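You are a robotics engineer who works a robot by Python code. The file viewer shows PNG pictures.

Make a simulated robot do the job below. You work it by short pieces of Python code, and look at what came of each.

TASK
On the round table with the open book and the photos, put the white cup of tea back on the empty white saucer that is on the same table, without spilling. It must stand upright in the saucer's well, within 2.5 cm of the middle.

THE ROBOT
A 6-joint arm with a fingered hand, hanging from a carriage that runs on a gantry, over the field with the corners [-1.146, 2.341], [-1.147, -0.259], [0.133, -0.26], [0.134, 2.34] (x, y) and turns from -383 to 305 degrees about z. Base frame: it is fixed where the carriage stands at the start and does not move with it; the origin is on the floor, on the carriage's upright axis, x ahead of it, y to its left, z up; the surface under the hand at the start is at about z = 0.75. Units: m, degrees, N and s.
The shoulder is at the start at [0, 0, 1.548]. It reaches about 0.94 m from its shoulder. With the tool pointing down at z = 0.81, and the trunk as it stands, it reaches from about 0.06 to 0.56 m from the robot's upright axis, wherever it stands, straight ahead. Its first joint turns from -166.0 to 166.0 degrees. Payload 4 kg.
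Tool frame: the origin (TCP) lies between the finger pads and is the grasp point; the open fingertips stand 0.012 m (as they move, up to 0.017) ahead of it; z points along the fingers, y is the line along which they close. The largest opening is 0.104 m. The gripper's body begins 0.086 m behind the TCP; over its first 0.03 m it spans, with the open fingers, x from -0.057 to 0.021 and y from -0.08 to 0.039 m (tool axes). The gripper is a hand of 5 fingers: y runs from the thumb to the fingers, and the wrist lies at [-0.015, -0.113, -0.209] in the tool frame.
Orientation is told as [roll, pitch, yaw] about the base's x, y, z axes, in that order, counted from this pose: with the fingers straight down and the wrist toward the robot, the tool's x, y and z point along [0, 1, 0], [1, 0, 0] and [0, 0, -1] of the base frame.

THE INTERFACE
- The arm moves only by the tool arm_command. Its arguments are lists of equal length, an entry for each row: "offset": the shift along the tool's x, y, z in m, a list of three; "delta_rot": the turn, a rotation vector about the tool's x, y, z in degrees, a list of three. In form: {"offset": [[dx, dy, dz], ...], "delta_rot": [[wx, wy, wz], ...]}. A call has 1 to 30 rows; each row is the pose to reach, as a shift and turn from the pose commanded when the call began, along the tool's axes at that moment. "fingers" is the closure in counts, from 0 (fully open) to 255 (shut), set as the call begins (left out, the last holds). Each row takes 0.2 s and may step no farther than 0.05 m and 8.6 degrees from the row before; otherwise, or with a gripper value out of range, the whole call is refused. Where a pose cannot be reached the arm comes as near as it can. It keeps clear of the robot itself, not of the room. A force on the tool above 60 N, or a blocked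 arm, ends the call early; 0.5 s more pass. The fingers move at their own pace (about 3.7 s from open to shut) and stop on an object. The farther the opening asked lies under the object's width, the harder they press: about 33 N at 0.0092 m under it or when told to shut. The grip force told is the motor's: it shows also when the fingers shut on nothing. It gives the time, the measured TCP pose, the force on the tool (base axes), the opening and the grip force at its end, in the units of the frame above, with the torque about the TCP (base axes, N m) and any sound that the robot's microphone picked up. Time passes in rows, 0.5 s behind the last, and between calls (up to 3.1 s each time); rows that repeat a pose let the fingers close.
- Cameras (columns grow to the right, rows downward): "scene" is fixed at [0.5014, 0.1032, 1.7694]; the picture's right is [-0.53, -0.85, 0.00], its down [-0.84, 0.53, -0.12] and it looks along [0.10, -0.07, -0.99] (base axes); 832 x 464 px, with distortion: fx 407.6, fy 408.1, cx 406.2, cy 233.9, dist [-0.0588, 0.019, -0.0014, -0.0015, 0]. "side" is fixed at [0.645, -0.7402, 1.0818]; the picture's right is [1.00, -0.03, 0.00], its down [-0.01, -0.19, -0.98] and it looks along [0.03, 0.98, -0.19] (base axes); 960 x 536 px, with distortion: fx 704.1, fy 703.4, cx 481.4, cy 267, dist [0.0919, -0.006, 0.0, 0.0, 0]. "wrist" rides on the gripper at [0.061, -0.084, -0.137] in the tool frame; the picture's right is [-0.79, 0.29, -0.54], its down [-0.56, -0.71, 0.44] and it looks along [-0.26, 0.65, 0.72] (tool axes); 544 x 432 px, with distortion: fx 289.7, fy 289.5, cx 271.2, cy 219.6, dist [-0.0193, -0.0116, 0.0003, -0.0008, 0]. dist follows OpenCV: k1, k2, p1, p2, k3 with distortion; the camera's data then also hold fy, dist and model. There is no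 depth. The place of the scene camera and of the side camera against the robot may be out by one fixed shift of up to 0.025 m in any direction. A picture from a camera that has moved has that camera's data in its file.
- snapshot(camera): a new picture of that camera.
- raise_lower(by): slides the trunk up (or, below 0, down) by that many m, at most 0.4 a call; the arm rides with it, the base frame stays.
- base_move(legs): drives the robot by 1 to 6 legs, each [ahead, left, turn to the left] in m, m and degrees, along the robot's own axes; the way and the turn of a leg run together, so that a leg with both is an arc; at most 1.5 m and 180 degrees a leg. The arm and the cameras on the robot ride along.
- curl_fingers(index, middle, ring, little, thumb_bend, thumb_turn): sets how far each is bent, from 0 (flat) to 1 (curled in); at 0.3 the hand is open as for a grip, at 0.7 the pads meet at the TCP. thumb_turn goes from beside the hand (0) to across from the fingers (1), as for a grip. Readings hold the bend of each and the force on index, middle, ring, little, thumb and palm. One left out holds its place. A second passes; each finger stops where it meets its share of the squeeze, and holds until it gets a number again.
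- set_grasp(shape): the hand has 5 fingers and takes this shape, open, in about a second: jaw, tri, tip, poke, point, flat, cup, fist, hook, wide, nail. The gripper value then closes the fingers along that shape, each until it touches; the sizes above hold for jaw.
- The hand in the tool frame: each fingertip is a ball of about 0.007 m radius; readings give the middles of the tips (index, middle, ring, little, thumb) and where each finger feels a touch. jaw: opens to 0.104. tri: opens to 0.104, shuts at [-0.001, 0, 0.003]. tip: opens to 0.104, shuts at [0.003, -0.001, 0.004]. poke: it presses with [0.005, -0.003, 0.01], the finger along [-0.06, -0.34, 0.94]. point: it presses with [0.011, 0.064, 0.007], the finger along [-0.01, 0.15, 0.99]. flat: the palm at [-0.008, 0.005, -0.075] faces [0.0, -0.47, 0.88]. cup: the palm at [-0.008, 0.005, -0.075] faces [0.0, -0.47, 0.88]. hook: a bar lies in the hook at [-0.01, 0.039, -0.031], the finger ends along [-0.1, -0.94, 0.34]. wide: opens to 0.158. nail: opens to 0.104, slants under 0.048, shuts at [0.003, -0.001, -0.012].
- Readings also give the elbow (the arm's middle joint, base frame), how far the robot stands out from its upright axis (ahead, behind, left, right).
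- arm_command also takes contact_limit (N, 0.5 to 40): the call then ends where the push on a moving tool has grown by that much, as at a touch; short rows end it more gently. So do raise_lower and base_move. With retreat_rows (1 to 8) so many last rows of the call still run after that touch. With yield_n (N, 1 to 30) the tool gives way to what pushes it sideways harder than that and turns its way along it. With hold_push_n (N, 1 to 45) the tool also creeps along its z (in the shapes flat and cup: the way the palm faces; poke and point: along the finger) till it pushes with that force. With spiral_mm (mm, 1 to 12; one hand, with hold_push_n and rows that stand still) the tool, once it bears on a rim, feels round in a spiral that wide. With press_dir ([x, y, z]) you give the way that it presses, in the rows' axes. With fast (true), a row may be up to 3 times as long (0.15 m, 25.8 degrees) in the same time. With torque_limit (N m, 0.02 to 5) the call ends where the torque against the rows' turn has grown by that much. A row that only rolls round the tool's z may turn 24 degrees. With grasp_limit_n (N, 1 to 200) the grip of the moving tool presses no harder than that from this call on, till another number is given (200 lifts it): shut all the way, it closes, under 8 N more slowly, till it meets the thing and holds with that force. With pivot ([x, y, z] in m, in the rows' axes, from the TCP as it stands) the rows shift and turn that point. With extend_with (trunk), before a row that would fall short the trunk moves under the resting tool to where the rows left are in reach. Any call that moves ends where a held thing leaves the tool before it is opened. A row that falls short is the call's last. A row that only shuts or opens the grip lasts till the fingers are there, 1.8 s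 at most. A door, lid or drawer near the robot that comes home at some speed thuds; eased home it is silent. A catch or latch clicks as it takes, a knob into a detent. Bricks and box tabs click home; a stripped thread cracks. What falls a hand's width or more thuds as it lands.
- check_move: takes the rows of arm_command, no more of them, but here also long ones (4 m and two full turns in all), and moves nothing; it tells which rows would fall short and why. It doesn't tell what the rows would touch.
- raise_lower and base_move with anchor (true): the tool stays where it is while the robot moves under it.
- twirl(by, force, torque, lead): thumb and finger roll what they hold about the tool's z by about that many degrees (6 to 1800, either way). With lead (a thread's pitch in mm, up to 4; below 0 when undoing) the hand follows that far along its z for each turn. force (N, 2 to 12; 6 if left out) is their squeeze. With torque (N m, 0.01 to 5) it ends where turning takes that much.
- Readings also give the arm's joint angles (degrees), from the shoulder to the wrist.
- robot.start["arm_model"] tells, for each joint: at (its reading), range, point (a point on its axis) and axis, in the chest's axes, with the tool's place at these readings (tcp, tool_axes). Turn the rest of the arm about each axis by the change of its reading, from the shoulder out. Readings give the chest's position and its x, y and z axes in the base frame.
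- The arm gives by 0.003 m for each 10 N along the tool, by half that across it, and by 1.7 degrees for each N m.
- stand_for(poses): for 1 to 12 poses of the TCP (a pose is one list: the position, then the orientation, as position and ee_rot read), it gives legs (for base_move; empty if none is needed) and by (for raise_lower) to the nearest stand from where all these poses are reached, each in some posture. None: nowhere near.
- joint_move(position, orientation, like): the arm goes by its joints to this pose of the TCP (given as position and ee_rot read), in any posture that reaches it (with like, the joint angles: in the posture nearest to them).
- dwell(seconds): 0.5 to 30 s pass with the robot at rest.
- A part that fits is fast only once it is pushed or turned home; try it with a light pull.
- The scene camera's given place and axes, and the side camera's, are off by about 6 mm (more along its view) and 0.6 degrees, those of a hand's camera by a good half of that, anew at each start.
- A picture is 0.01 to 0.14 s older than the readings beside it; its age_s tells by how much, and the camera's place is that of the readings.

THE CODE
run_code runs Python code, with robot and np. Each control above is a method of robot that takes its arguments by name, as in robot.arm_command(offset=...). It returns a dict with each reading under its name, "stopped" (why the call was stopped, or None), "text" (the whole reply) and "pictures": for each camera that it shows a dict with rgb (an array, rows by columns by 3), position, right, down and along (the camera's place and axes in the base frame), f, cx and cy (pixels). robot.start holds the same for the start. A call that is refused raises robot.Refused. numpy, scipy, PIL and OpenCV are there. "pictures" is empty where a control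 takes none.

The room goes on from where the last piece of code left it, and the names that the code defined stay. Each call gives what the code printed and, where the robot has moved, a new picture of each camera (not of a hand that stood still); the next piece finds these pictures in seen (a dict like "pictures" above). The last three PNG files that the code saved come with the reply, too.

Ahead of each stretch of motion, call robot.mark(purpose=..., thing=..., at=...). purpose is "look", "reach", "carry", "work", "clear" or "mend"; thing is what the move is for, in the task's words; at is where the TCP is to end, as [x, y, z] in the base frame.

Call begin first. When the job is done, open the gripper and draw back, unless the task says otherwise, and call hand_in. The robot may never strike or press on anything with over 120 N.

Request:
begin()

```text
The code runs in /workdir/runs/start0.
time_s: 0.0
position: [0.3425, 0.3362, 0.9988]
ee_rot: [0.0, 0.1, -0.1]
force: [-0.6, -0.2, -0.4]
ft_torque: [0.02, 0.0, 0.0]
gripper_width: 0.1036
grasp_force: 0.0
shape: jaw
bend: [0.3, 0.3, 0.3, 0.3, 0.3, 0.98]
finger forces: [0.0, 0.0, 0.0, 0.0, 0.0, 0.1]
fingertips: [[0.0117, 0.0584, 0.0027], [-0.0096, 0.059, 0.0045], [-0.0311, 0.0591, 0.0002], [-0.0556, 0.0543, -0.0177], [-0.0001, -0.0595, 0.0025]]
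joint angles: [-65.7, 14.0, 0.0, 87.8, 81.8, -56.4, -19.6]
elbow: [0.0514, 0.1156, 1.1926]
trunk travel left (down, up): [-0.499, 0.099]
robot x, y, heading: [0.0008, -0.003, -0.1]
stands out: [0.419, 0.094, 0.414, 0.094]
chest position: [0.0001, 0.0006, 1.5482]
chest axes: [[1.0, 0.0, 0.0], [0.0, 1.0, 0.0], [0.0, 0.0, 1.0]]
at 0 s; pictures: scene, wrist, side
```

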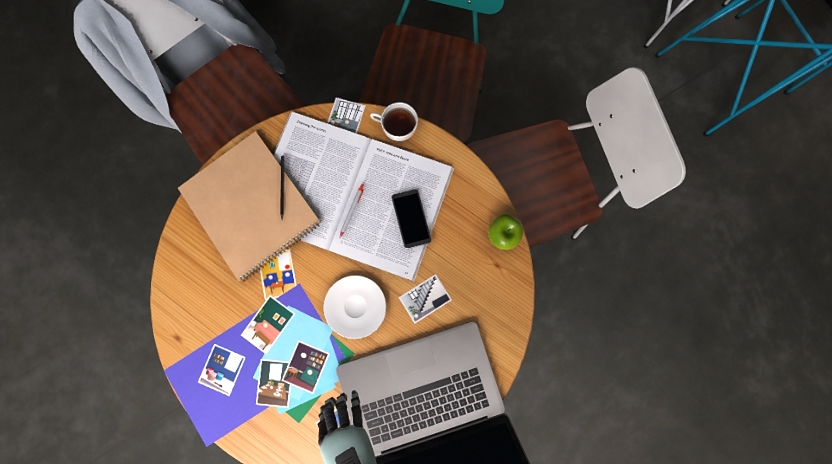

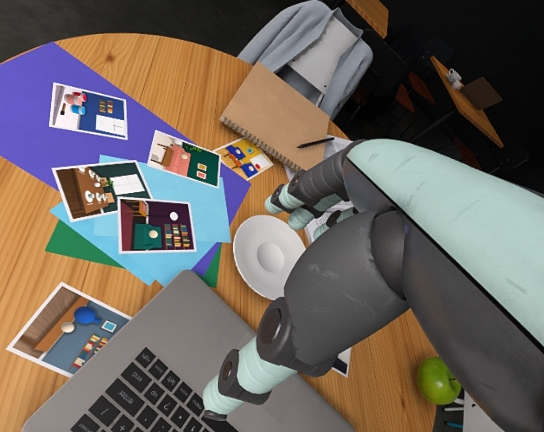

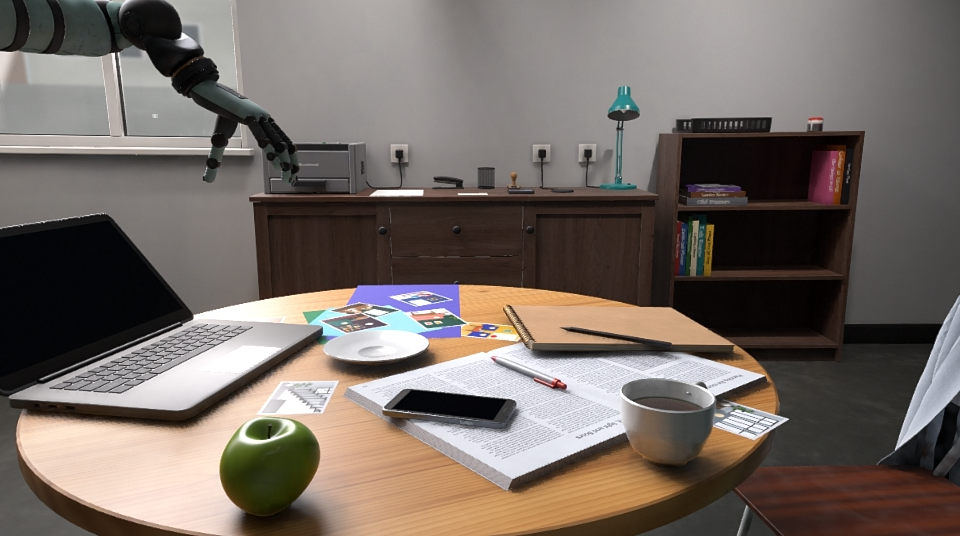

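```python
import cv2, json
from PIL import Image
S=robot.start
print({k:v for k,v in S.items() if k not in('pictures','text')})
P0=S['pictures']
for k,p in P0.items():
    print(k,{a:b for a,b in p.items() if a!='rgb'})
def crop(p,x0,y0,x1,y1,s,name):
    im=Image.fromarray(np.asarray(p['rgb']).astype(np.uint8)).crop((x0,y0,x1,y1)).resize(((x1-x0)*s,(y1-y0)*s),Image.BICUBIC); im.save(name)
crop(P0['scene'],350,85,440,160,10,'a.png')
crop(P0['side'],600,360,740,480,7,'b.png')
crop(P0['scene'],310,260,400,350,10,'c.png')
```

```text
{'stopped': None, 'time_s': 0.0, 'position': [0.3425, 0.3362, 0.9988], 'ee_rot': [0.0, 0.1, -0.1], 'force': [-0.6, -0.2, -0.4], 'ft_torque': [0.02, 0.0, 0.0], 'gripper_width': 0.1036, 'grasp_force': 0.0, 'shape': 'jaw', 'bend': [0.3, 0.3, 0.3, 0.3, 0.3, 0.98], 'finger forces': [0.0, 0.0, 0.0, 0.0, 0.0, 0.1], 'fingertips': [[0.0117, 0.0584, 0.0027], [-0.0096, 0.059, 0.0045], [-0.0311, 0.0591, 0.0002], [-0.0556, 0.0543, -0.0177], [-0.0001, -0.0595, 0.0025]], 'joint angles': [-65.7, 14.0, 0.0, 87.8, 81.8, -56.4, -19.6], 'elbow': [0.0514, 0.1156, 1.1926], 'trunk travel left (down, up)': [-0.499, 0.099], 'robot x, y, heading': [0.0008, -0.003, -0.1], 'stands out': [0.419, 0.094, 0.414, 0.094], 'chest position': [0.0001, 0.0006, 1.5482], 'chest axes': [[1.0, 0.0, 0.0], [0.0, 1.0, 0.0], [0.0, 0.0, 1.0]], 'arm_model': {'at': [-65.73, 13.99, 0.0, 87.8, 81.82, -56.38, -19.63], 'range': [[-164.0, 164.0], [-66.0, 124.0], [0.0, 0.0], [2.0, 147.0], [-84.0, 84.0], [-115.0, 115.0], [-172.0, 172.0]], 'point': [[0.0, 0.0, 0.1028], [0.0, 0.0, 0.0], [0.0112, 0.0249, -0.1094], [0.0523, 0.116, -0.3557], [0.1544, 0.3425, -0.3421], [0.2294, 0.3206, -0.3399], [0.2715, 0.3206, -0.3958]], 'axis': [[0.0, 0.0, -1.0], [0.9116, -0.411, 0.0], [0.0, 0.0, 0.0], [0.9116, -0.411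, 0.0], [0.084, 0.1863, -0.9789], [-0.2686, -0.9418, -0.2023], [0.6012, 0.0002, -0.7991]], 'slides': [False, False, False, False, False, False, False], 'tcp': [0.3427, 0.3357, -0.5492], 'tool_axes': [[0.0001, 1.0, 0.0003], [1.0, -0.0001, -0.0008], [-0.0008, 0.0003, -1.0]]}}
scene {'position': array([0.5014, 0.1032, 1.7694]), 'right': array([-0.5324, -0.8465,  0.    ]), 'down': array([-0.8401,  0.5284, -0.1223]), 'along': array([ 0.1035, -0.0651, -0.9925]), 'f': 407.6, 'cx': 406.2, 'cy': 233.9, 'fy': 408.1, 'dist': array([-0.0588,  0.019 , -0.0014, -0.0015,  0.    ]), 'model': 'radial', 'age_s': 0.049}
wrist {'position': array([0.2594, 0.3969, 1.1358]), 'right': array([ 0.2902, -0.7886,  0.542 ]), 'down': array([-0.7057, -0.5589, -0.4354]), 'along': array([ 0.6463, -0.2561, -0.7188]), 'f': 289.7, 'cx': 271.2, 'cy': 219.6, 'fy': 289.5, 'dist': array([-0.0193, -0.0116,  0.0003, -0.0008,  0.    ]), 'model': 'radial', 'age_s': 0.05}
side {'position': array([ 0.645 , -0.7402,  1.0818]), 'right': array([ 0.9994, -0.0341,  0.    ]), 'down': array([-0.0066, -0.1927, -0.9812]), 'along': array([ 0.0334,  0.9807, -0.1929]), 'f': 704.1, 'cx': 481.4, 'cy': 267.0, 'fy': 703.4, 'dist': array([ 0.0919, -0.006 ,  0.    ,  0.    ,  0.    ]), 'model': 'radial', 'age_s': 0.025}
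at 0 s; pictures: a.png, b.png, c.png
```

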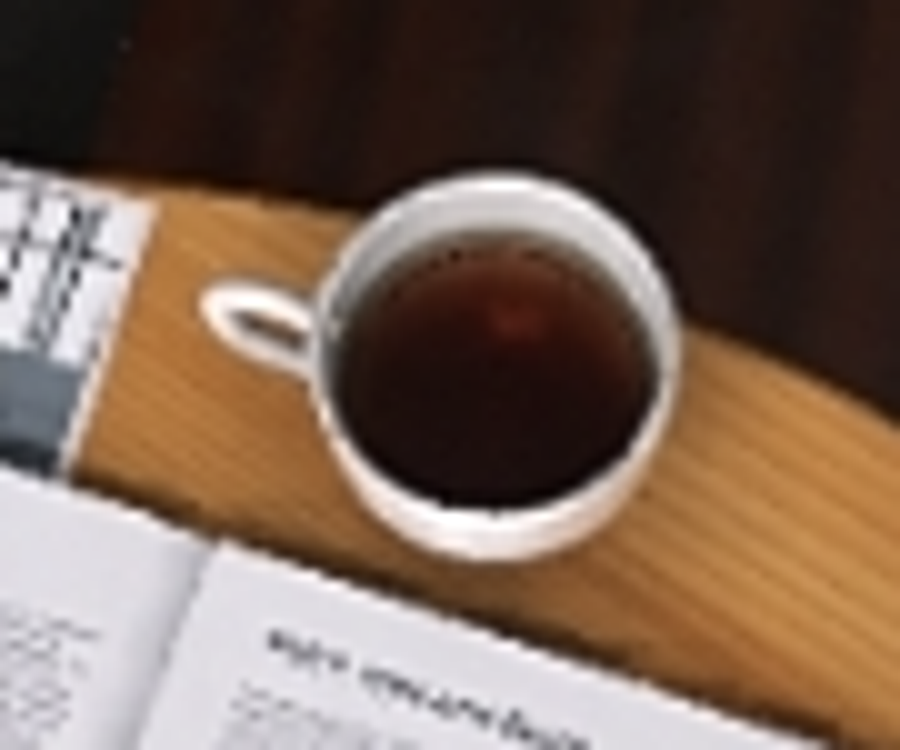

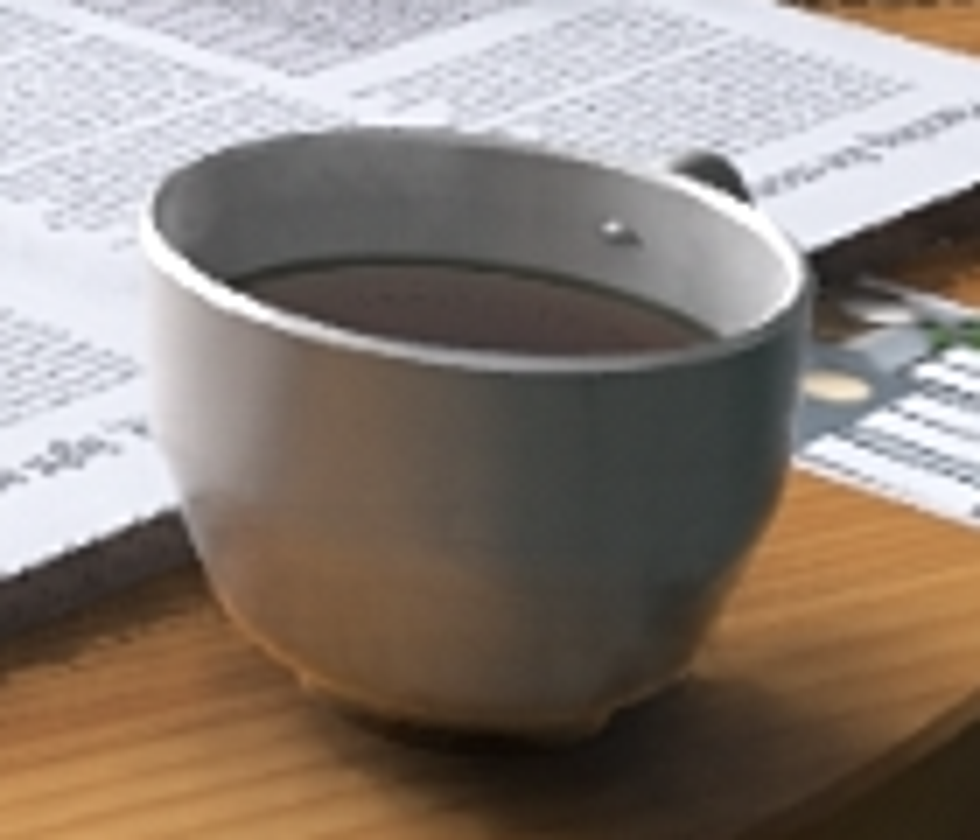

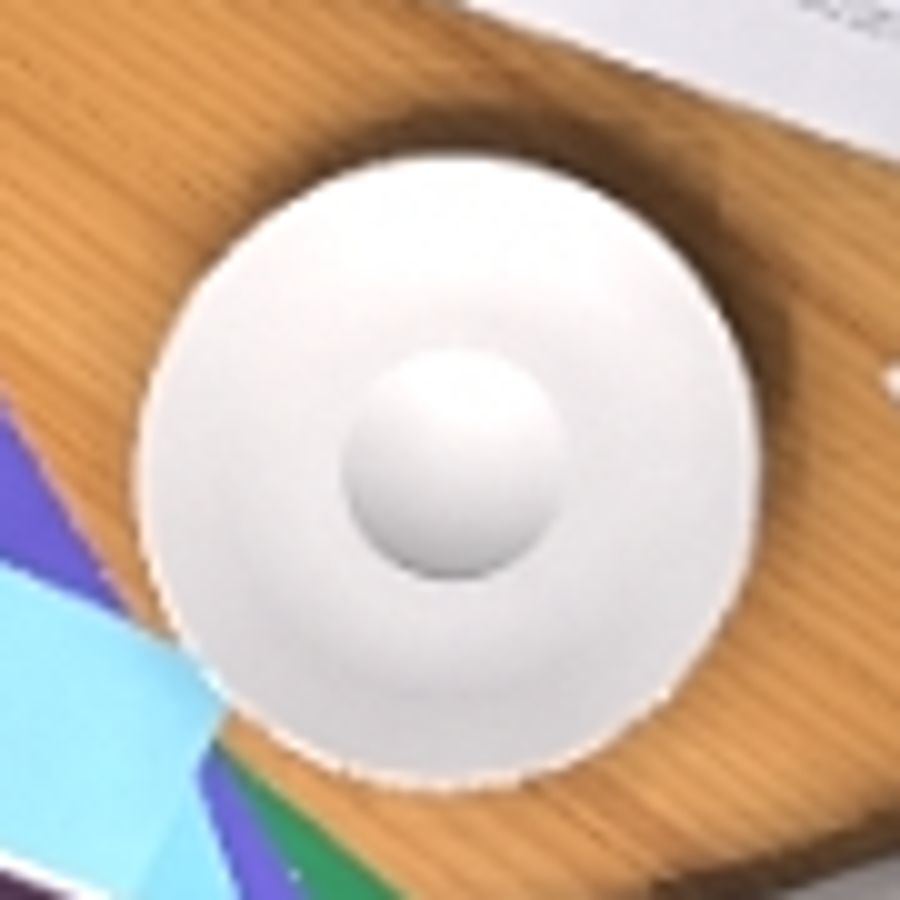

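```python
from scipy.optimize import least_squares
from scipy.spatial.transform import Rotation as Rot
def KD(p): return np.array([[p['f'],0,p['cx']],[0,p['fy'],p['cy']],[0,0,1.]]),np.array(p['dist'],float)
def RM(p): return np.array([p['right'],p['down'],p['along']],float)
def ray(p,uv):
    K,D=KD(p)
    n=cv2.undistortPoints(np.array(uv,float).reshape(-1,1,2),K,D).reshape(-1,2)
    d=np.c_[n,np.ones(len(n))]@RM(p)
    return d/np.linalg.norm(d,axis=1)[:,None]
def onz(p,uv,z):
    d=ray(p,uv);o=np.array(p['position'])
    return o+d*((z-o[2])/d[:,2])[:,None]
def proj(p,X):
    K,D=KD(p)
    Xc=(np.array(X,float).reshape(-1,3)-p['position'])@RM(p).T
    return cv2.projectPoints(Xc,np.zeros(3),np.zeros(3),K,D)[0].reshape(-1,2)
def tri(obs):
    A=np.zeros((3,3));b=np.zeros(3)
    for p,uv in obs:
        d=ray(p,uv)[0];M=np.eye(3)-np.outer(d,d);A+=M;b+=M@p['position']
    X=np.linalg.solve(A,b)
    return X,[ (proj(p,X)[0]-uv).round(1) for p,uv in obs]
def cp(pts,x0,y0,s): return (np.array(pts,float)+.5)/s-.5+[x0,y0]
def fitc(xy):
    A=np.c_[2*xy,np.ones(len(xy))];s=np.linalg.lstsq(A,(xy**2).sum(1),rcond=None)[0]
    r=np.sqrt(s[2]+s[0]**2+s[1]**2)
    return s[0],s[1],r,np.std(np.linalg.norm(xy-s[:2],axis=1))
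sc,sd,wr=P0['scene'],P0['side'],P0['wrist']
rim_sc=cp([(500,172),(400,198),(335,265),(312,345),(600,200),(660,265),(682,345),(660,432),(340,435)],350,85,10)
rim_sd=cp([(140,225),(165,180),(250,140),(390,125),(550,140),(670,172),(770,220),(810,280),(780,330),(700,365),(570,376),(420,362),(280,325),(180,278)],600,360,7)
for z in [.80,.81,.82,.83,.84]:
    print(z,np.round(fitc(onz(sc,rim_sc,z)[:,:2]),4),np.round(fitc(onz(sd,rim_sd,z)[:,:2]),4))
sa_sc=cp([(450,152),(135,470),(762,470),(450,792),(230,245),(675,245),(670,698),(228,700)],310,260,10)
for z in [.76,.77,.78]:
    print(z,np.round(fitc(onz(sc,sa_sc,z)[:,:2]),4))
crop(sd,310,315,440,380,8,'a.png')
crop(wr,220,200,330,310,8,'b.png')
crop(sd,180,80,320,200,7,'c.png')
```

```text
0.8 [ 8.551e-01 -9.920e-02  4.590e-02  2.000e-04] [ 0.8691 -0.0237  0.0502  0.0009]
0.81 [ 8.514e-01 -9.710e-02  4.550e-02  2.000e-04] [ 0.8611 -0.0491  0.0484  0.0009]
0.82 [ 8.478e-01 -9.500e-02  4.500e-02  2.000e-04] [ 0.8532 -0.0746  0.0466  0.0009]
0.83 [ 8.441e-01 -9.290e-02  4.450e-02  2.000e-04] [ 8.452e-01 -1.000e-01  4.480e-02  8.000e-04]
0.84 [ 8.405e-01 -9.080e-02  4.400e-02  2.000e-04] [ 8.373e-01 -1.254e-01  4.300e-02  8.000e-04]
0.76 [5.226e-01 2.395e-01 7.730e-02 3.000e-04]
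0.77 [5.224e-01 2.381e-01 7.650e-02 3.000e-04]
0.78 [5.222e-01 2.368e-01 7.570e-02 3.000e-04]
at 0 s; pictures: a.png, b.png, c.png
```

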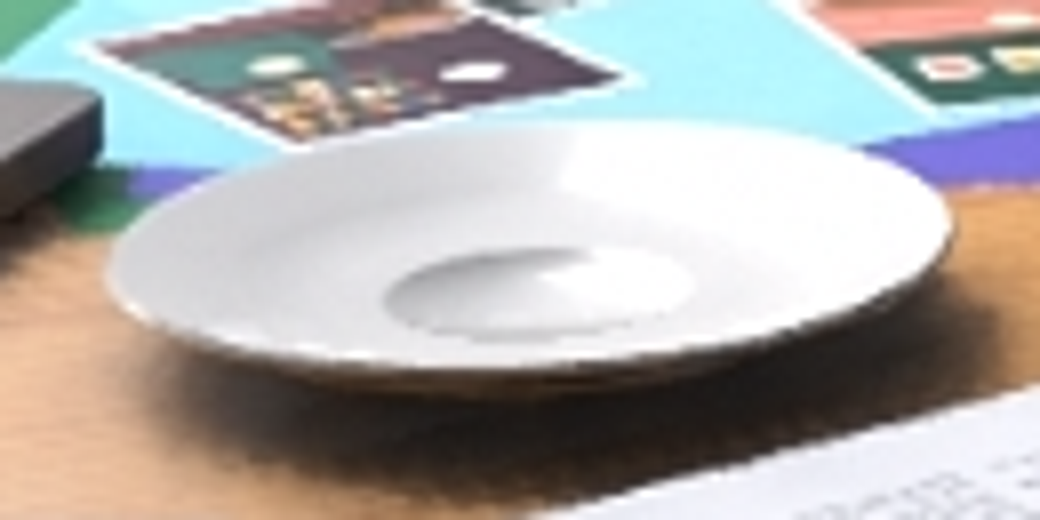

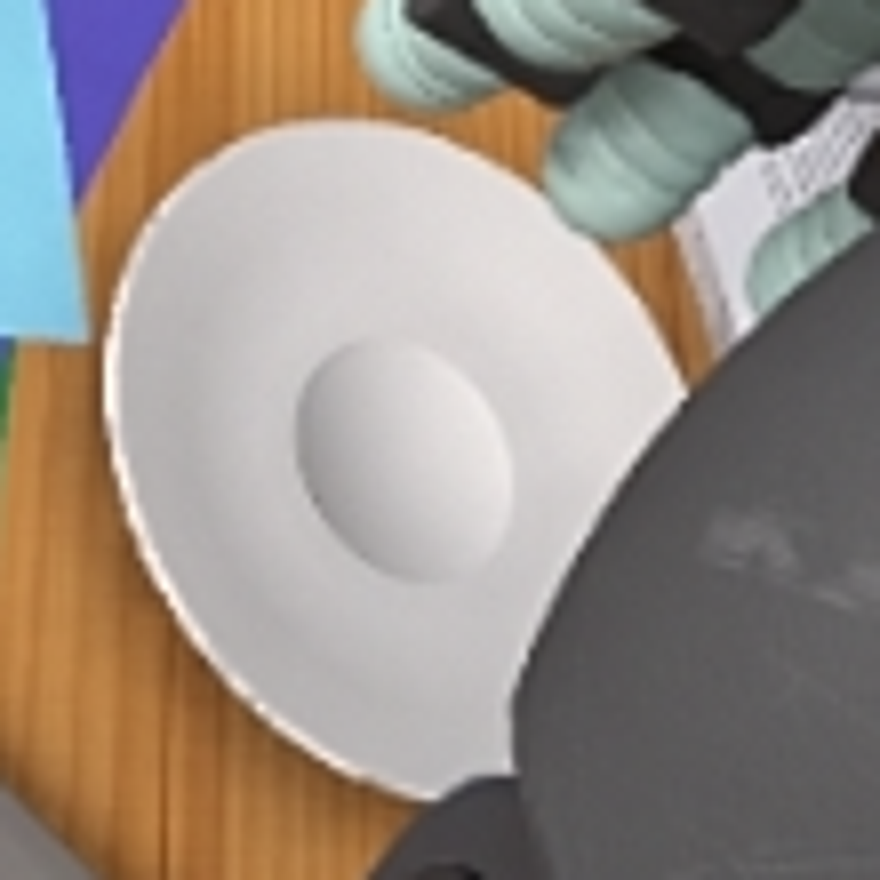

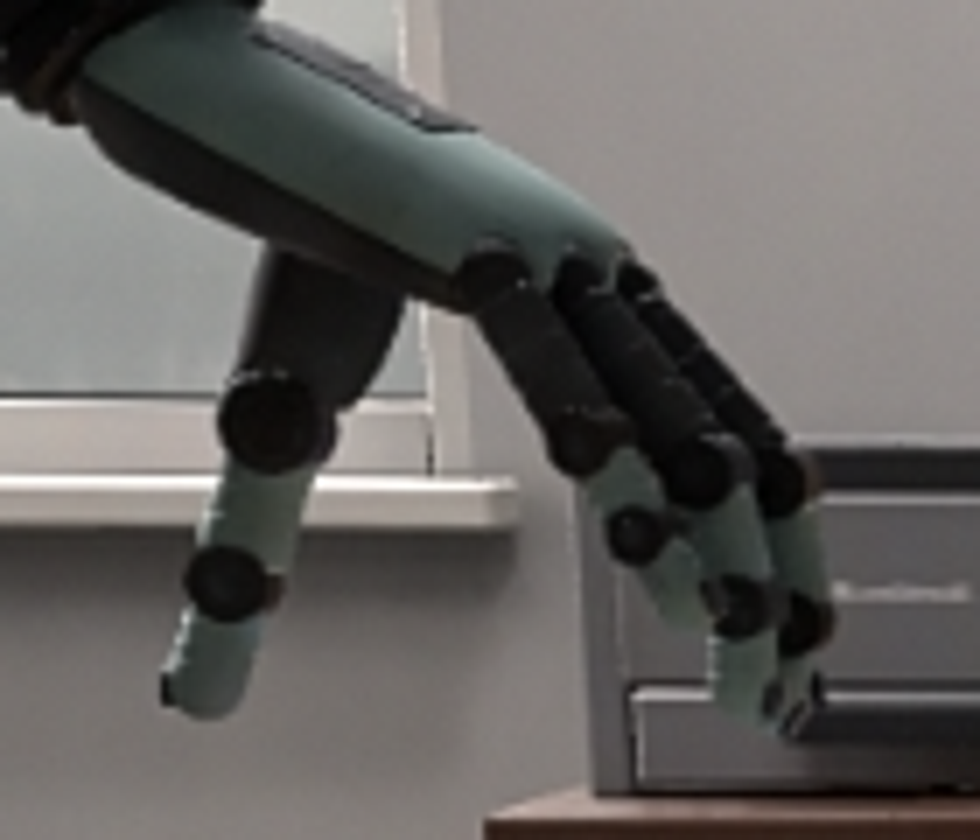

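```python
R0=np.array([[0,1,0],[1,0,0],[0,0,-1.]]).T
def Rt(e): return Rot.from_euler('xyz',e,degrees=True).as_matrix()@R0
def eul(R): return Rot.from_matrix(R@R0.T).as_euler('xyz',degrees=True)
tips=np.array(S['position'])+np.array(S['fingertips'])@Rt(S['ee_rot']).T
print(tips)
from PIL import ImageDraw
def over(p,box,s,name,pts=(),lines=()):
    x0,y0,x1,y1=box
    im=Image.fromarray(np.asarray(p['rgb']).astype(np.uint8)).crop(box).resize(((x1-x0)*s,(y1-y0)*s),Image.BICUBIC)
    d=ImageDraw.Draw(im)
    f=lambda X:(proj(p,X)-[x0,y0]+.5)*s-.5
    if len(pts):
        for u,v in f(pts): d.ellipse([u-3,v-3,u+3,v+3],fill='red')
    for L in lines: d.line([tuple(q) for q in f(L)],fill='lime',width=1)
    im.save(name)
over(sd,(180,80,320,200),7,'a.png',tips)
over(sc,(300,375,400,464),10,'b.png',tips)
over(wr,(0,0,544,432),2,'c.png',tips)
sa_sd=cp([(105,268),(150,208),(300,152),(450,128),(600,120),(750,126),(880,160),(952,222),(900,285),(750,338),(600,362),(450,368),(300,358),(160,322)],310,315,8)
sa_wr=cp([(330,118),(230,142),(150,220),(105,370),(125,530),(190,650),(280,745),(420,800),(450,142),(530,190),(640,300),(680,385)],220,200,8)
for z in [.755,.76,.765,.77,.775,.78]:
    print(z,np.round(fitc(onz(sc,sa_sc,z)[:,:2]),4).tolist(),np.round(fitc(onz(sd,sa_sd,z)[:,:2]),4).tolist(),np.round(fitc(onz(wr,sa_wr,z)[:,:2]),4).tolist())
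```

```text
[[0.40091553 0.34779806 0.99599808]
 [0.40147521 0.32649705 0.99419703]
 [0.40154519 0.3049969  0.99849685]
 [0.39673369 0.28050526 1.0164052 ]
 [0.28299564 0.33620385 0.99640385]]
0.755 [0.5227, 0.2401, 0.0777, 0.0003] [0.5188, 0.3112, 0.0797, 0.0007] [0.5379, 0.2329, 0.078, 0.0007]
0.76 [0.5226, 0.2395, 0.0773, 0.0003] [0.5207, 0.2951, 0.0785, 0.0007] [0.5343, 0.2351, 0.077, 0.0007]
0.765 [0.5225, 0.2388, 0.0769, 0.0003] [0.5226, 0.2791, 0.0773, 0.0007] [0.5306, 0.2372, 0.076, 0.0007]
0.77 [0.5224, 0.2381, 0.0765, 0.0003] [0.5246, 0.263, 0.076, 0.0006] [0.527, 0.2394, 0.075, 0.0007]
0.775 [0.5223, 0.2374, 0.0761, 0.0003] [0.5265, 0.2469, 0.0748, 0.0006] [0.5233, 0.2415, 0.0739, 0.0007]
0.78 [0.5222, 0.2368, 0.0757, 0.0003] [0.5284, 0.2308, 0.0736, 0.0006] [0.5196, 0.2437, 0.0729, 0.0007]
at 0 s; pictures: a.png, b.png, c.png
```

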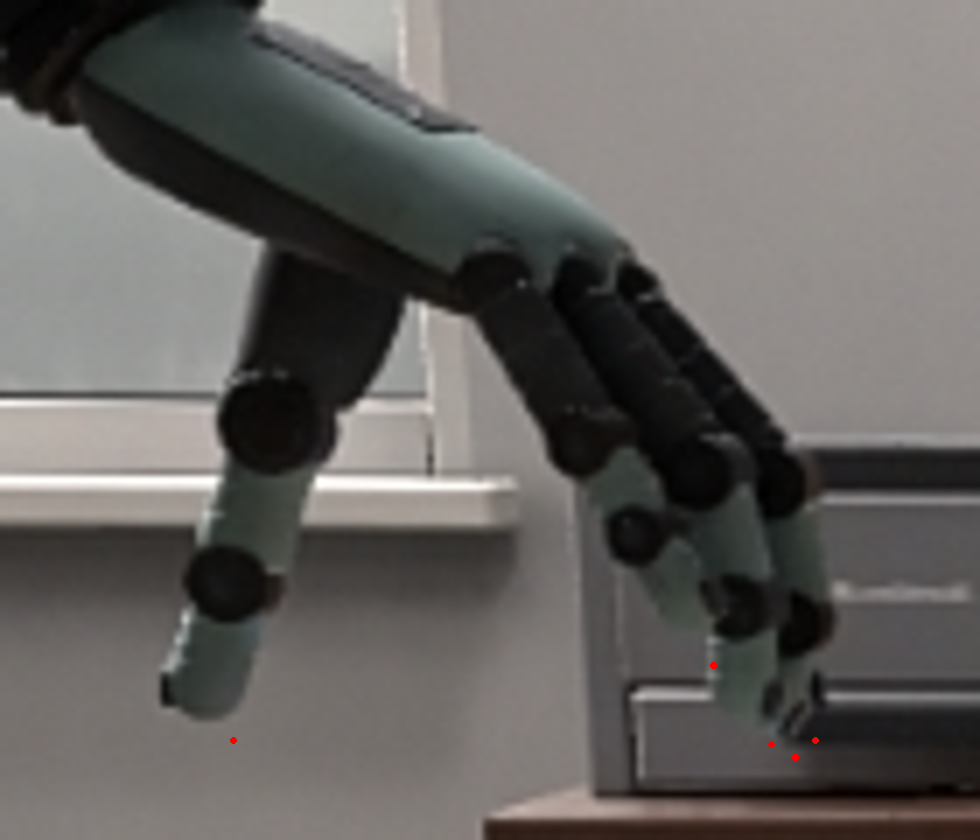

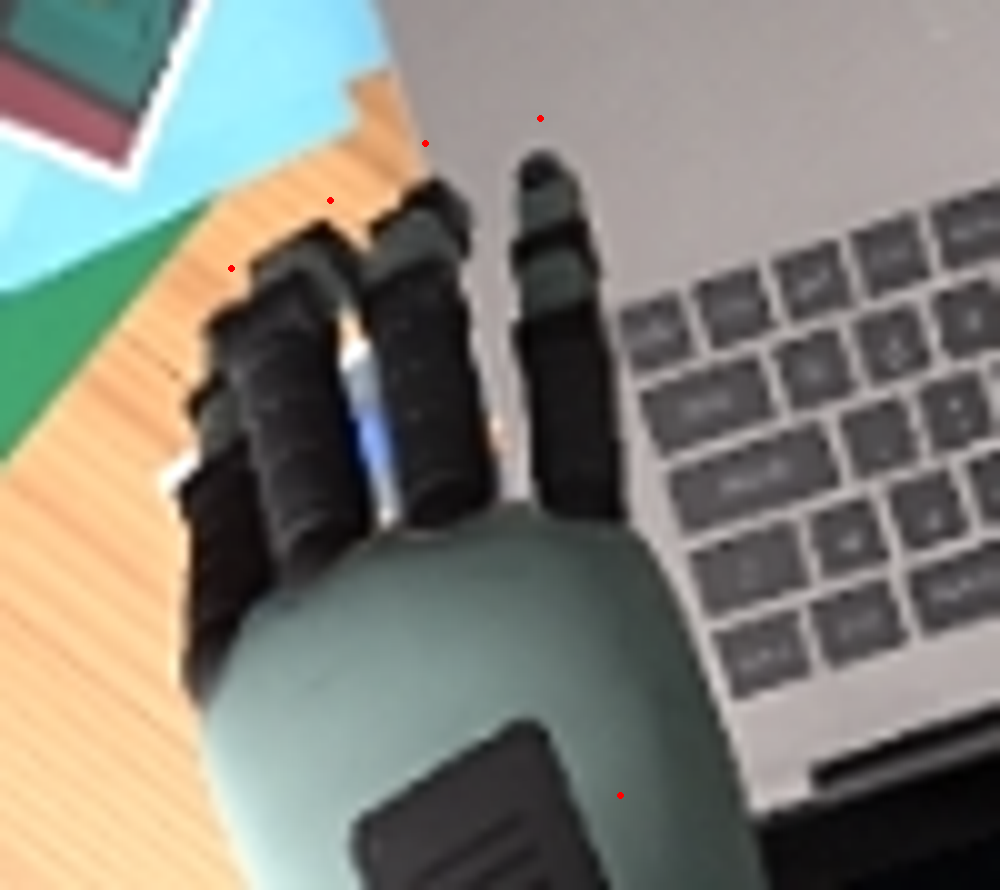

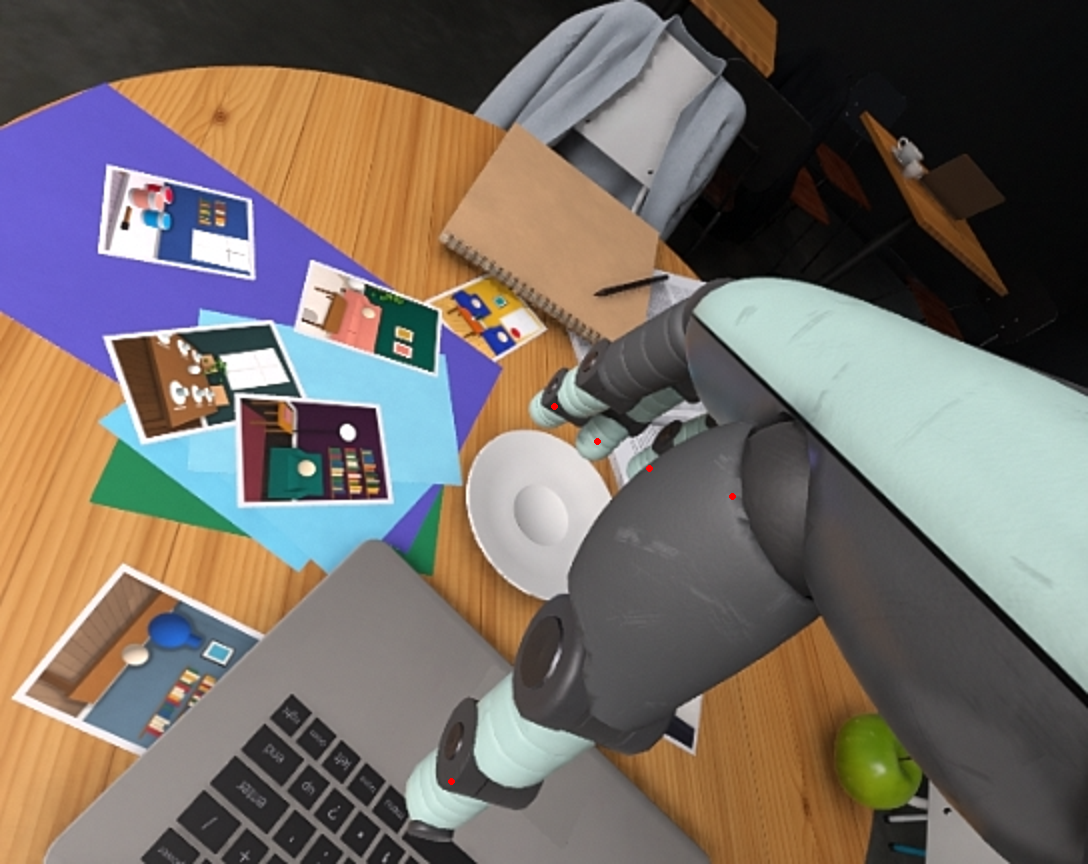

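```python
# handle
for z in (.80,.81,.82):
    h=onz(sc,cp([(198,303),(310,340)],350,85,10),z); print(z,h.round(4).tolist(), np.degrees(np.arctan2(h[:,1]+.0935,h[:,0]-.845)).round(1))
# cup profile from the side silhouette
C=np.array([.8472,-.0937])
sil=cp([(141,240),(146,340),(158,440),(185,530),(215,605),(270,665),(812,290),(802,390),(785,480),(745,565),(700,655)],600,360,7)
o=sd['position']
for d in ray(sd,sil):
    t=((C-o[:2])@d[:2])/(d[:2]@d[:2]); X=o+t*d
    print('r %.4f z %.4f'%(np.linalg.norm(X[:2]-C),X[2]))
foot=cp([(305,688),(380,725),(480,745),(560,745),(605,725)],600,360,7)
for z in (.755,.76,.765): print(z,np.linalg.norm(onz(sd,foot,z)[:,:2]-C,axis=1).round(4))
# table points in both
print(tri([(sc,(435.5,275)),(sd,(339,381))]),tri([(sc,(399,296.5)),(sd,(339,381))]),tri([(sc,(415,323)),(sd,(280,381.5))]),tri([(sc,(451.5,300)),(sd,(258,414.5))]),tri([(sc,(436.5,275)),(sd,(322,413.5))]))
# laptop
print('hinge',onz(sd,[(192,319),(8,394)],.78),onz(sc,[(505,414),(376,457)],.78))
crop(sd,0,190,340,440,3,'a.png')
for yaw in (0,-15,-30,-45):
    print(yaw,robot.stand_for(poses=[[.85,-.097,.80,0,0,yaw],[.85,-.097,.88,0,0,yaw],[.53,.235,.81,0,0,yaw]]))
```

```text
0.8 [[0.9045, -0.0418, 0.8], [0.8813, -0.0604, 0.8]] [41.  42.4]
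0.81 [[0.9003, -0.0403, 0.81], [0.8774, -0.0587, 0.81]] [43.9 47.1]
0.82 [[0.8961, -0.0388, 0.82], [0.8734, -0.057, 0.82]] [46.9 52.1]
r 0.0445 z 0.8240
r 0.0434 z 0.8092
r 0.0413 z 0.7944
r 0.0371 z 0.7812
r 0.0327 z 0.7702
r 0.0248 z 0.7619
r 0.0442 z 0.8268
r 0.0436 z 0.8124
r 0.0421 z 0.7992
r 0.0376 z 0.7860
r 0.0324 z 0.7719
0.755 [0.0216 0.0095 0.0049 0.0147 0.0224]
0.76 [0.02   0.0145 0.0137 0.0175 0.0205]
0.765 [0.0235 0.0233 0.0238 0.0248 0.0237]
(array([0.4952438 , 0.03493116, 0.79701812]), [array([-3.6, -4.1]), array([-11.7,   0.6])]) (array([0.48797996, 0.13466033, 0.76065174]), [array([-0.8, -0.8]), array([-2.3,  0.2])]) (array([0.41302887, 0.1357894 , 0.76119741]), [array([-0.8, -0.8]), array([-2.4,  0.1])]) (array([0.41317938, 0.0308214 , 0.76089181]), [array([-1.2, -1.1]), array([-3.7,  0.1])]) (array([0.48467311, 0.02890321, 0.76090897]), [array([-1.2, -1.3]), array([-3.9,  0.3])])
hinge [[0.22069729 0.3792243  0.78      ]
 [0.13498065 0.06512442 0.78      ]] [[0.1188154  0.06845723 0.78      ]
 [0.19854772 0.37630179 0.78      ]]
0 {'stopped': None, 'text': 'legs: [[0.13, 0.0001, 0.0]]\nby: -0.4', 'legs': [[0.13, 0.0001, 0.0]], 'by': -0.4, 'pictures': {}}
-15 {'stopped': None, 'text': 'legs: [[0.13, 0.0001, 0.0]]\nby: -0.3', 'legs': [[0.13, 0.0001, 0.0]], 'by': -0.3, 'pictures': {}}
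-30 {'stopped': None, 'text': 'legs: None\nby: None', 'legs': None, 'by': None, 'pictures': {}}
-45 {'stopped': None, 'text': 'legs: None\nby: None', 'legs': None, 'by': None, 'pictures': {}}
at 0 s; pictures: scene, wrist, side, a.png
```

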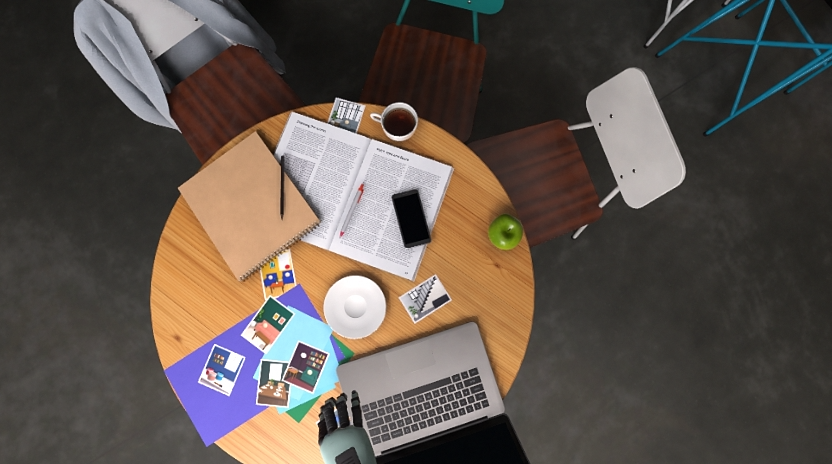

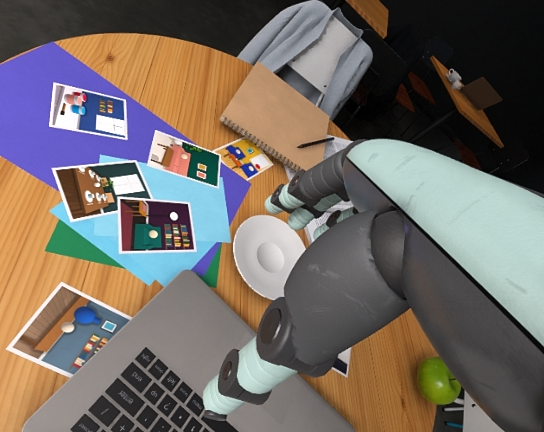

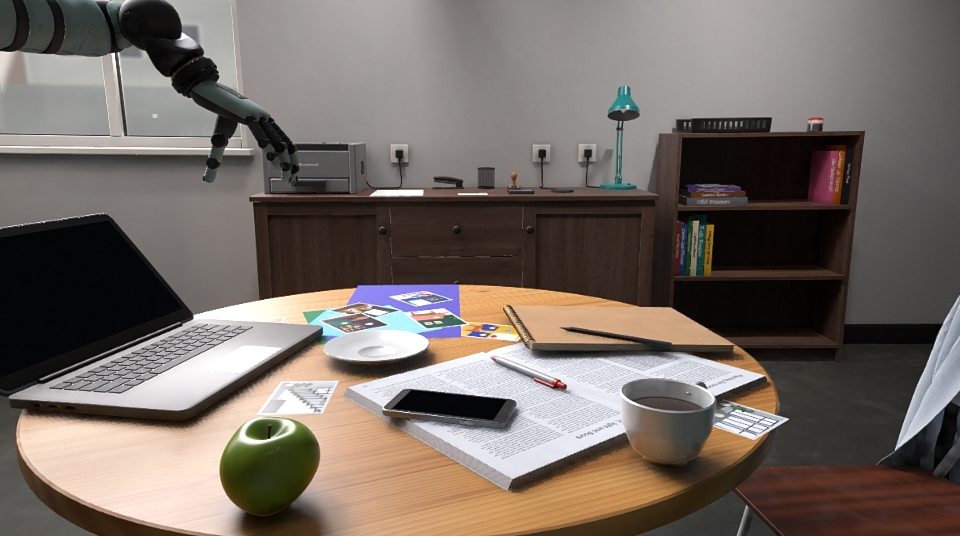

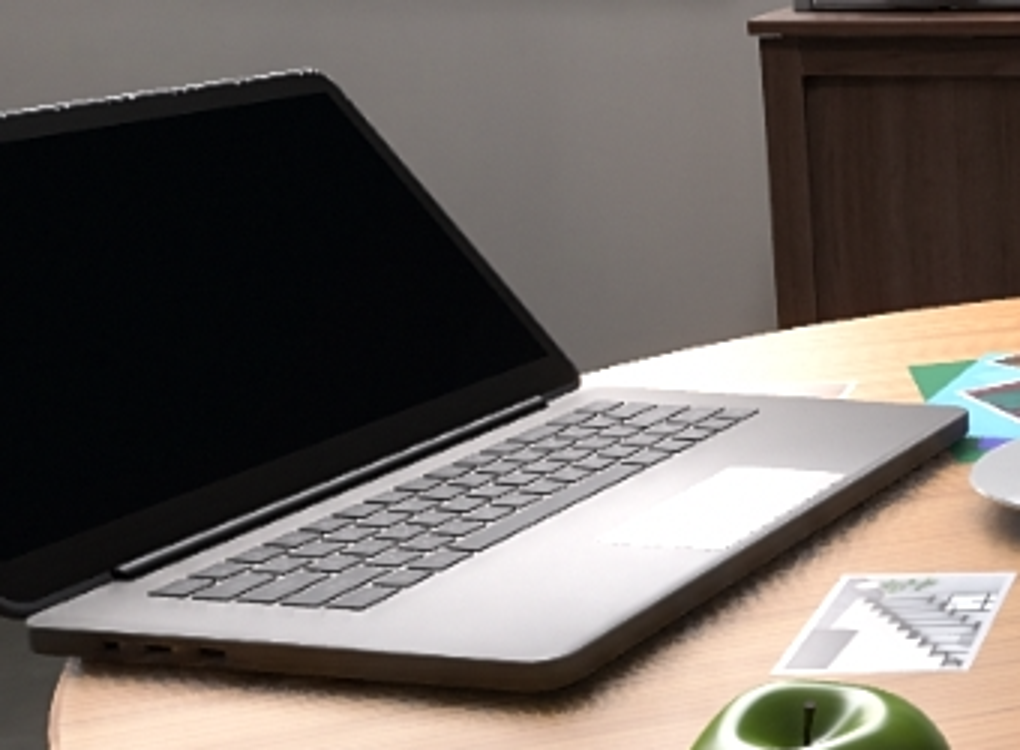

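```python
AM=S['arm_model'];q0=np.array(AM['at']);PT=np.array(AM['point']);AX=np.array(AM['axis']);RG=np.array(AM['range'])
def fk(q):
    R=np.eye(3);t=np.zeros(3);pts=[]
    for i in range(7):
        pts.append(R@PT[i]+t)
        Ri=Rot.from_rotvec(AX[i]*np.radians(q[i]-q0[i])).as_matrix()
        t=R@(PT[i]-Ri@PT[i])+t;R=R@Ri
    return R@AM['tcp']+t,R@np.array(AM['tool_axes']).T,np.array(pts)
idx=[0,1,3,4,5,6]
def ik(p,e,chest,qi=q0):
    Rg=Rt(e)
    def f(x):
        q=np.zeros(7);q[idx]=x;a,R,_=fk(q)
        return np.r_[a+chest-p,.2*Rot.from_matrix(R@Rg.T).as_rotvec()]
    r=least_squares(f,np.clip(np.array(qi)[idx],RG[idx,0]+.01,RG[idx,1]-.01),bounds=(RG[idx,0],RG[idx,1]),x_scale=50)
    q=np.zeros(7);q[idx]=r.x
    return q,np.linalg.norm(r.fun),fk(q)[2]+chest
for yb in (0,-.1,-.2):
  for dz in (-.2,-.25,-.3,-.35):
    for yaw in (0,-10,-20):
        ch=np.array([.13,yb,1.548+dz]);s=''
        for p in ([.853,-.098,.797],[.53,.235,.80]):
            q,e,pts=ik(np.array(p),[0,0,yaw],ch)
            s+=' | %s e%.3f el %s'%(q[idx].round(0).astype(int).tolist(),e,pts[3].round(2).tolist())
        print(yb,dz,yaw,s)
d=ray(sd,[(105,213)])[0];print('screen top corner',sd['position']+d*(0.42-sd['position'][1])/d[1])
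```

```text
0 -0.2 0  | [11, 55, 12, -8, -30, -5] e0.004 el [0.45, -0.07, 1.17] | [-49, 6, 98, 68, -61, -22] e0.000 el [0.18, 0.06, 0.98]
0 -0.2 -10  | [9, 55, 12, 1, -31, 1] e0.000 el [0.46, -0.05, 1.16] | [-52, 10, 93, 81, -57, -23] e0.000 el [0.19, 0.08, 0.99]
0 -0.2 -20  | [6, 55, 12, 10, -31, 6] e0.001 el [0.46, -0.03, 1.16] | [-53, 12, 89, 84, -55, -16] e0.011 el [0.2, 0.09, 0.99]
0 -0.25 0  | [12, 47, 38, -11, -48, -1] e0.000 el [0.42, -0.06, 1.07] | [-50, 10, 104, 84, -63, -41] e0.005 el [0.2, 0.08, 0.93]
0 -0.25 -10  | [9, 45, 42, 1, -50, 0] e0.000 el [0.42, -0.04, 1.06] | [-51, 10, 102, 84, -59, -31] e0.020 el [0.19, 0.08, 0.93]
0 -0.25 -20  | [5, 46, 40, 14, -50, 1] e0.000 el [0.43, -0.03, 1.06] | [-52, 10, 100, 84, -56, -21] e0.035 el [0.19, 0.08, 0.93]
0 -0.3 0  | [12, 46, 50, -14, -58, 2] e0.000 el [0.42, -0.06, 1.01] | [-48, 9, 113, 84, -64, -45] e0.029 el [0.19, 0.07, 0.88]
0 -0.3 -10  | [8, 44, 52, 2, -60, 0] e0.000 el [0.42, -0.04, 1.01] | [-50, 9, 111, 84, -60, -35] e0.043 el [0.19, 0.07, 0.88]
0 -0.3 -20  | [5, 45, 51, 18, -59, -3] e0.000 el [0.42, -0.02, 1.01] | [-51, 8, 109, 84, -56, -26] e0.058 el [0.19, 0.07, 0.88]
0 -0.35 0  | [13, 47, 57, -19, -66, 7] e0.000 el [0.42, -0.07, 0.97] | [-48, 8, 120, 84, -65, -48] e0.053 el [0.19, 0.07, 0.83]
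0 -0.35 -10  | [8, 45, 60, 3, -68, -1] e0.000 el [0.42, -0.04, 0.96] | [-49, 8, 119, 84, -60, -39] e0.065 el [0.19, 0.07, 0.83]
0 -0.35 -20  | [4, 46, 58, 25, -66, -10] e0.000 el [0.43, -0.02, 0.97] | [-50, 7, 117, 84, -56, -30] e0.080 el [0.19, 0.07, 0.83]
-0.1 -0.2 0  | [1, 49, 26, -1, -38, 0] e0.000 el [0.44, -0.11, 1.13] | [-58, 17, 82, 71, -57, -15] e0.000 el [0.21, 0.03, 1.0]
-0.1 -0.2 -10  | [-2, 49, 26, 9, -38, 4] e0.000 el [0.44, -0.09, 1.13] | [-60, 22, 76, 80, -55, -12] e0.000 el [0.22, 0.05, 1.01]
-0.1 -0.2 -20  | [-5, 54, 14, 17, -33, 10] e0.000 el [0.46, -0.07, 1.16] | [-61, 26, 68, 84, -53, -5] e0.006 el [0.23, 0.07, 1.03]
-0.1 -0.25 0  | [1, 44, 45, -1, -52, 0] e0.000 el [0.42, -0.11, 1.05] | [-58, 21, 88, 84, -59, -31] e0.004 el [0.22, 0.04, 0.96]
-0.1 -0.25 -10  | [-2, 44, 45, 12, -51, 1] e0.000 el [0.42, -0.09, 1.05] | [-59, 21, 84, 84, -56, -21] e0.019 el [0.22, 0.05, 0.96]
-0.1 -0.25 -20  | [-5, 46, 40, 24, -50, 2] e0.000 el [0.43, -0.07, 1.06] | [-59, 23, 80, 84, -54, -11] e0.035 el [0.22, 0.06, 0.97]
-0.1 -0.3 0  | [1, 43, 55, -2, -61, 0] e0.000 el [0.41, -0.11, 1.0] | [-57, 19, 97, 84, -60, -36] e0.029 el [0.22, 0.04, 0.91]
-0.1 -0.3 -10  | [-3, 43, 55, 16, -61, -3] e0.000 el [0.41, -0.09, 1.0] | [-58, 20, 94, 84, -57, -26] e0.044 el [0.22, 0.04, 0.91]
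-0.1 -0.3 -20  | [-6, 46, 50, 30, -58, -5] e0.000 el [0.42, -0.07, 1.01] | [-59, 20, 91, 84, -54, -17] e0.060 el [0.22, 0.04, 0.91]
-0.1 -0.35 0  | [2, 44, 62, -3, -69, 1] e0.000 el [0.42, -0.11, 0.95] | [-57, 19, 105, 84, -61, -40] e0.052 el [0.22, 0.03, 0.85]
-0.1 -0.35 -10  | [-3, 45, 61, 22, -68, -9] e0.000 el [0.42, -0.08, 0.96] | [-58, 19, 103, 84, -57, -30] e0.067 el [0.21, 0.03, 0.85]
-0.1 -0.35 -20  | [-7, 48, 56, 39, -64, -14] e0.000 el [0.43, -0.06, 0.97] | [-58, 19, 100, 84, -54, -21] e0.082 el [0.21, 0.03, 0.85]
-0.2 -0.2 0  | [-9, 55, 12, 6, -31, 4] e0.000 el [0.46, -0.15, 1.16] | [-64, 31, 60, 64, -53, -1] e0.000 el [0.23, 0.0, 1.04]
-0.2 -0.2 -10  | [-12, 55, 12, 15, -31, 10] e0.004 el [0.45, -0.13, 1.17] | [-65, 36, 50, 70, -52, 6] e0.000 el [0.24, 0.03, 1.06]
-0.2 -0.2 -20  | [-14, 56, 11, 22, -31, 16] e0.011 el [0.45, -0.12, 1.17] | [-66, 42, 38, 73, -51, 16] e0.000 el [0.24, 0.05, 1.09]
-0.2 -0.25 0  | [-9, 46, 41, 9, -50, 1] e0.000 el [0.42, -0.15, 1.06] | [-64, 33, 66, 77, -56, -15] e0.000 el [0.23, 0.01, 1.0]
-0.2 -0.25 -10  | [-12, 48, 37, 20, -48, 3] e0.000 el [0.43, -0.13, 1.07] | [-65, 38, 57, 82, -54, -8] e0.000 el [0.24, 0.04, 1.02]
-0.2 -0.25 -20  | [-15, 52, 28, 29, -45, 8] e0.000 el [0.44, -0.12, 1.1] | [-66, 44, 45, 84, -53, 2] e0.003 el [0.25, 0.06, 1.05]
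-0.2 -0.3 0  | [-10, 45, 52, 11, -59, -2] e0.000 el [0.42, -0.15, 1.01] | [-64, 35, 72, 84, -57, -26] e0.012 el [0.24, 0.02, 0.96]
-0.2 -0.3 -10  | [-13, 47, 48, 26, -57, -4] e0.000 el [0.42, -0.13, 1.02] | [-64, 38, 63, 84, -55, -15] e0.025 el [0.24, 0.04, 0.98]
-0.2 -0.3 -20  | [-16, 50, 41, 37, -54, -1] e0.000 el [0.43, -0.11, 1.04] | [-66, 56, 27, 84, -53, 5] e0.030 el [0.27, 0.1, 1.07]
-0.2 -0.35 0  | [-10, 46, 59, 16, -67, -7] e0.000 el [0.42, -0.15, 0.96] | [-63, 34, 80, 84, -58, -31] e0.038 el [0.24, 0.02, 0.91]
-0.2 -0.35 -10  | [-14, 48, 54, 34, -64, -12] e0.000 el [0.43, -0.13, 0.98] | [-64, 37, 73, 84, -55, -21] e0.053 el [0.24, 0.03, 0.92]
-0.2 -0.35 -20  | [-17, 52, 47, 46, -60, -11] e0.000 el [0.44, -0.11, 1.0] | [-66, 69, 7, 84, -52, 9] e0.043 el [0.28, 0.13, 1.1]
screen top corner [0.08682907 0.42       0.94502248]
at 0 s; pictures: none, as the robot has not moved
```

```python
def show(r,keys=('stopped','time_s','position','ee_rot','force','ft_torque','gripper_width','grasp_force','bend','finger forces','fingertips','joint angles','elbow','chest position')):
    print({k:r.get(k) for k in keys})
robot.mark(purpose='reach',thing='white cup of tea',at=[0.853,-0.093,0.88])
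r=robot.base_move(legs=[[0.128,-0.095,0]]);print(r['text'])
r=robot.set_grasp(shape='wide');show(r)
def rows(p0,e0,path):
    R=Rt(e0)
    return dict(offset=[(R.T@(np.array(p)-p0)).tolist() for p,e in path],delta_rot=[Rot.from_matrix(R.T@Rt(e)).as_rotvec(degrees=True).tolist() for p,e in path])
def sm(t): t=np.clip(t,0,1); return t*t*(3-2*t)
def mj(t): t=np.clip(t,0,1); return t**3*(10-15*t+6*t*t)
def line(p0,e0,p1,e1,n,f=sm):
    p0,e0,p1,e1=map(lambda a:np.array(a,float),(p0,e0,p1,e1))
    return [(p0+(p1-p0)*f(i/n),e0+(e1-e0)*f(i/n)) for i in range(1,n+1)]
p0,e0=np.array(r['position']),np.array(r['ee_rot'])
path=line(p0,e0,[.853,-.093,1.10],[0,0,-13],18)
print(robot.check_move(**rows(p0,e0,path))['text'])
```

```text
time_s: 1.6
position: [0.4706, 0.2419, 0.9995]
ee_rot: [0.0, 0.2, 0.0]
force: [0.2, -0.1, 0.2]
ft_torque: [0.01, 0.0, -0.02]
gripper_width: 0.1036
grasp_force: 0.2
shape: jaw
bend: [0.3, 0.3, 0.3, 0.3, 0.3, 0.98]
finger forces: [0.1, 0.0, 0.0, 0.0, 0.0, 0.0]
fingertips: [[0.0117, 0.0584, 0.0027], [-0.0096, 0.059, 0.0045], [-0.0311, 0.0591, 0.0002], [-0.0556, 0.0543, -0.0177], [-0.0001, -0.0595, 0.0025]]
joint angles: [-65.7, 14.0, 0.0, 87.8, 81.8, -56.4, -19.6]
elbow: [0.1784, 0.0206, 1.194]
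trunk travel left (down, up): [-0.499, 0.099]
robot x, y, heading: [0.127, -0.0965, 0.2]
stands out: [0.419, 0.094, 0.414, 0.094]
chest position: [0.1281, -0.0946, 1.549]
chest axes: [[1.0, 0.0017, 0.0], [-0.0017, 1.0, 0.0], [0.0, 0.0, 1.0]]
{'stopped': None, 'time_s': 2.5, 'position': [0.471, 0.2415, 0.9995], 'ee_rot': [0.0, 0.1, 0.0], 'force': [-0.1, 0.1, 0.6], 'ft_torque': [-0.01, 0.03, -0.04], 'gripper_width': 0.1565, 'grasp_force': 0.0, 'bend': [0.12, 0.15, 0.13, 0.0, 0.0, 0.96], 'finger forces': [0.0, 0.0, 0.1, 0.0, 0.0, 0.0], 'fingertips': [[0.0134, 0.0839, -0.016], [-0.0105, 0.0844, -0.0148], [-0.0343, 0.082, -0.0158], [-0.0597, 0.0753, -0.0357], [-0.0001, -0.085, -0.0136]], 'joint angles': [-65.7, 14.0, 0.0, 87.8, 81.8, -56.4, -19.6], 'elbow': [0.1784, 0.0206, 1.194], 'chest position': [0.1285, -0.095, 1.549]}
every row is in reach
fingertips at the last pose, as now bent (base frame): [[0.938, -0.097, 1.116], [0.932, -0.121, 1.115], [0.926, -0.144, 1.116], [0.912, -0.166, 1.136], [0.77, -0.073, 1.114]]
at 2 s; pictures: scene, wrist, side
```

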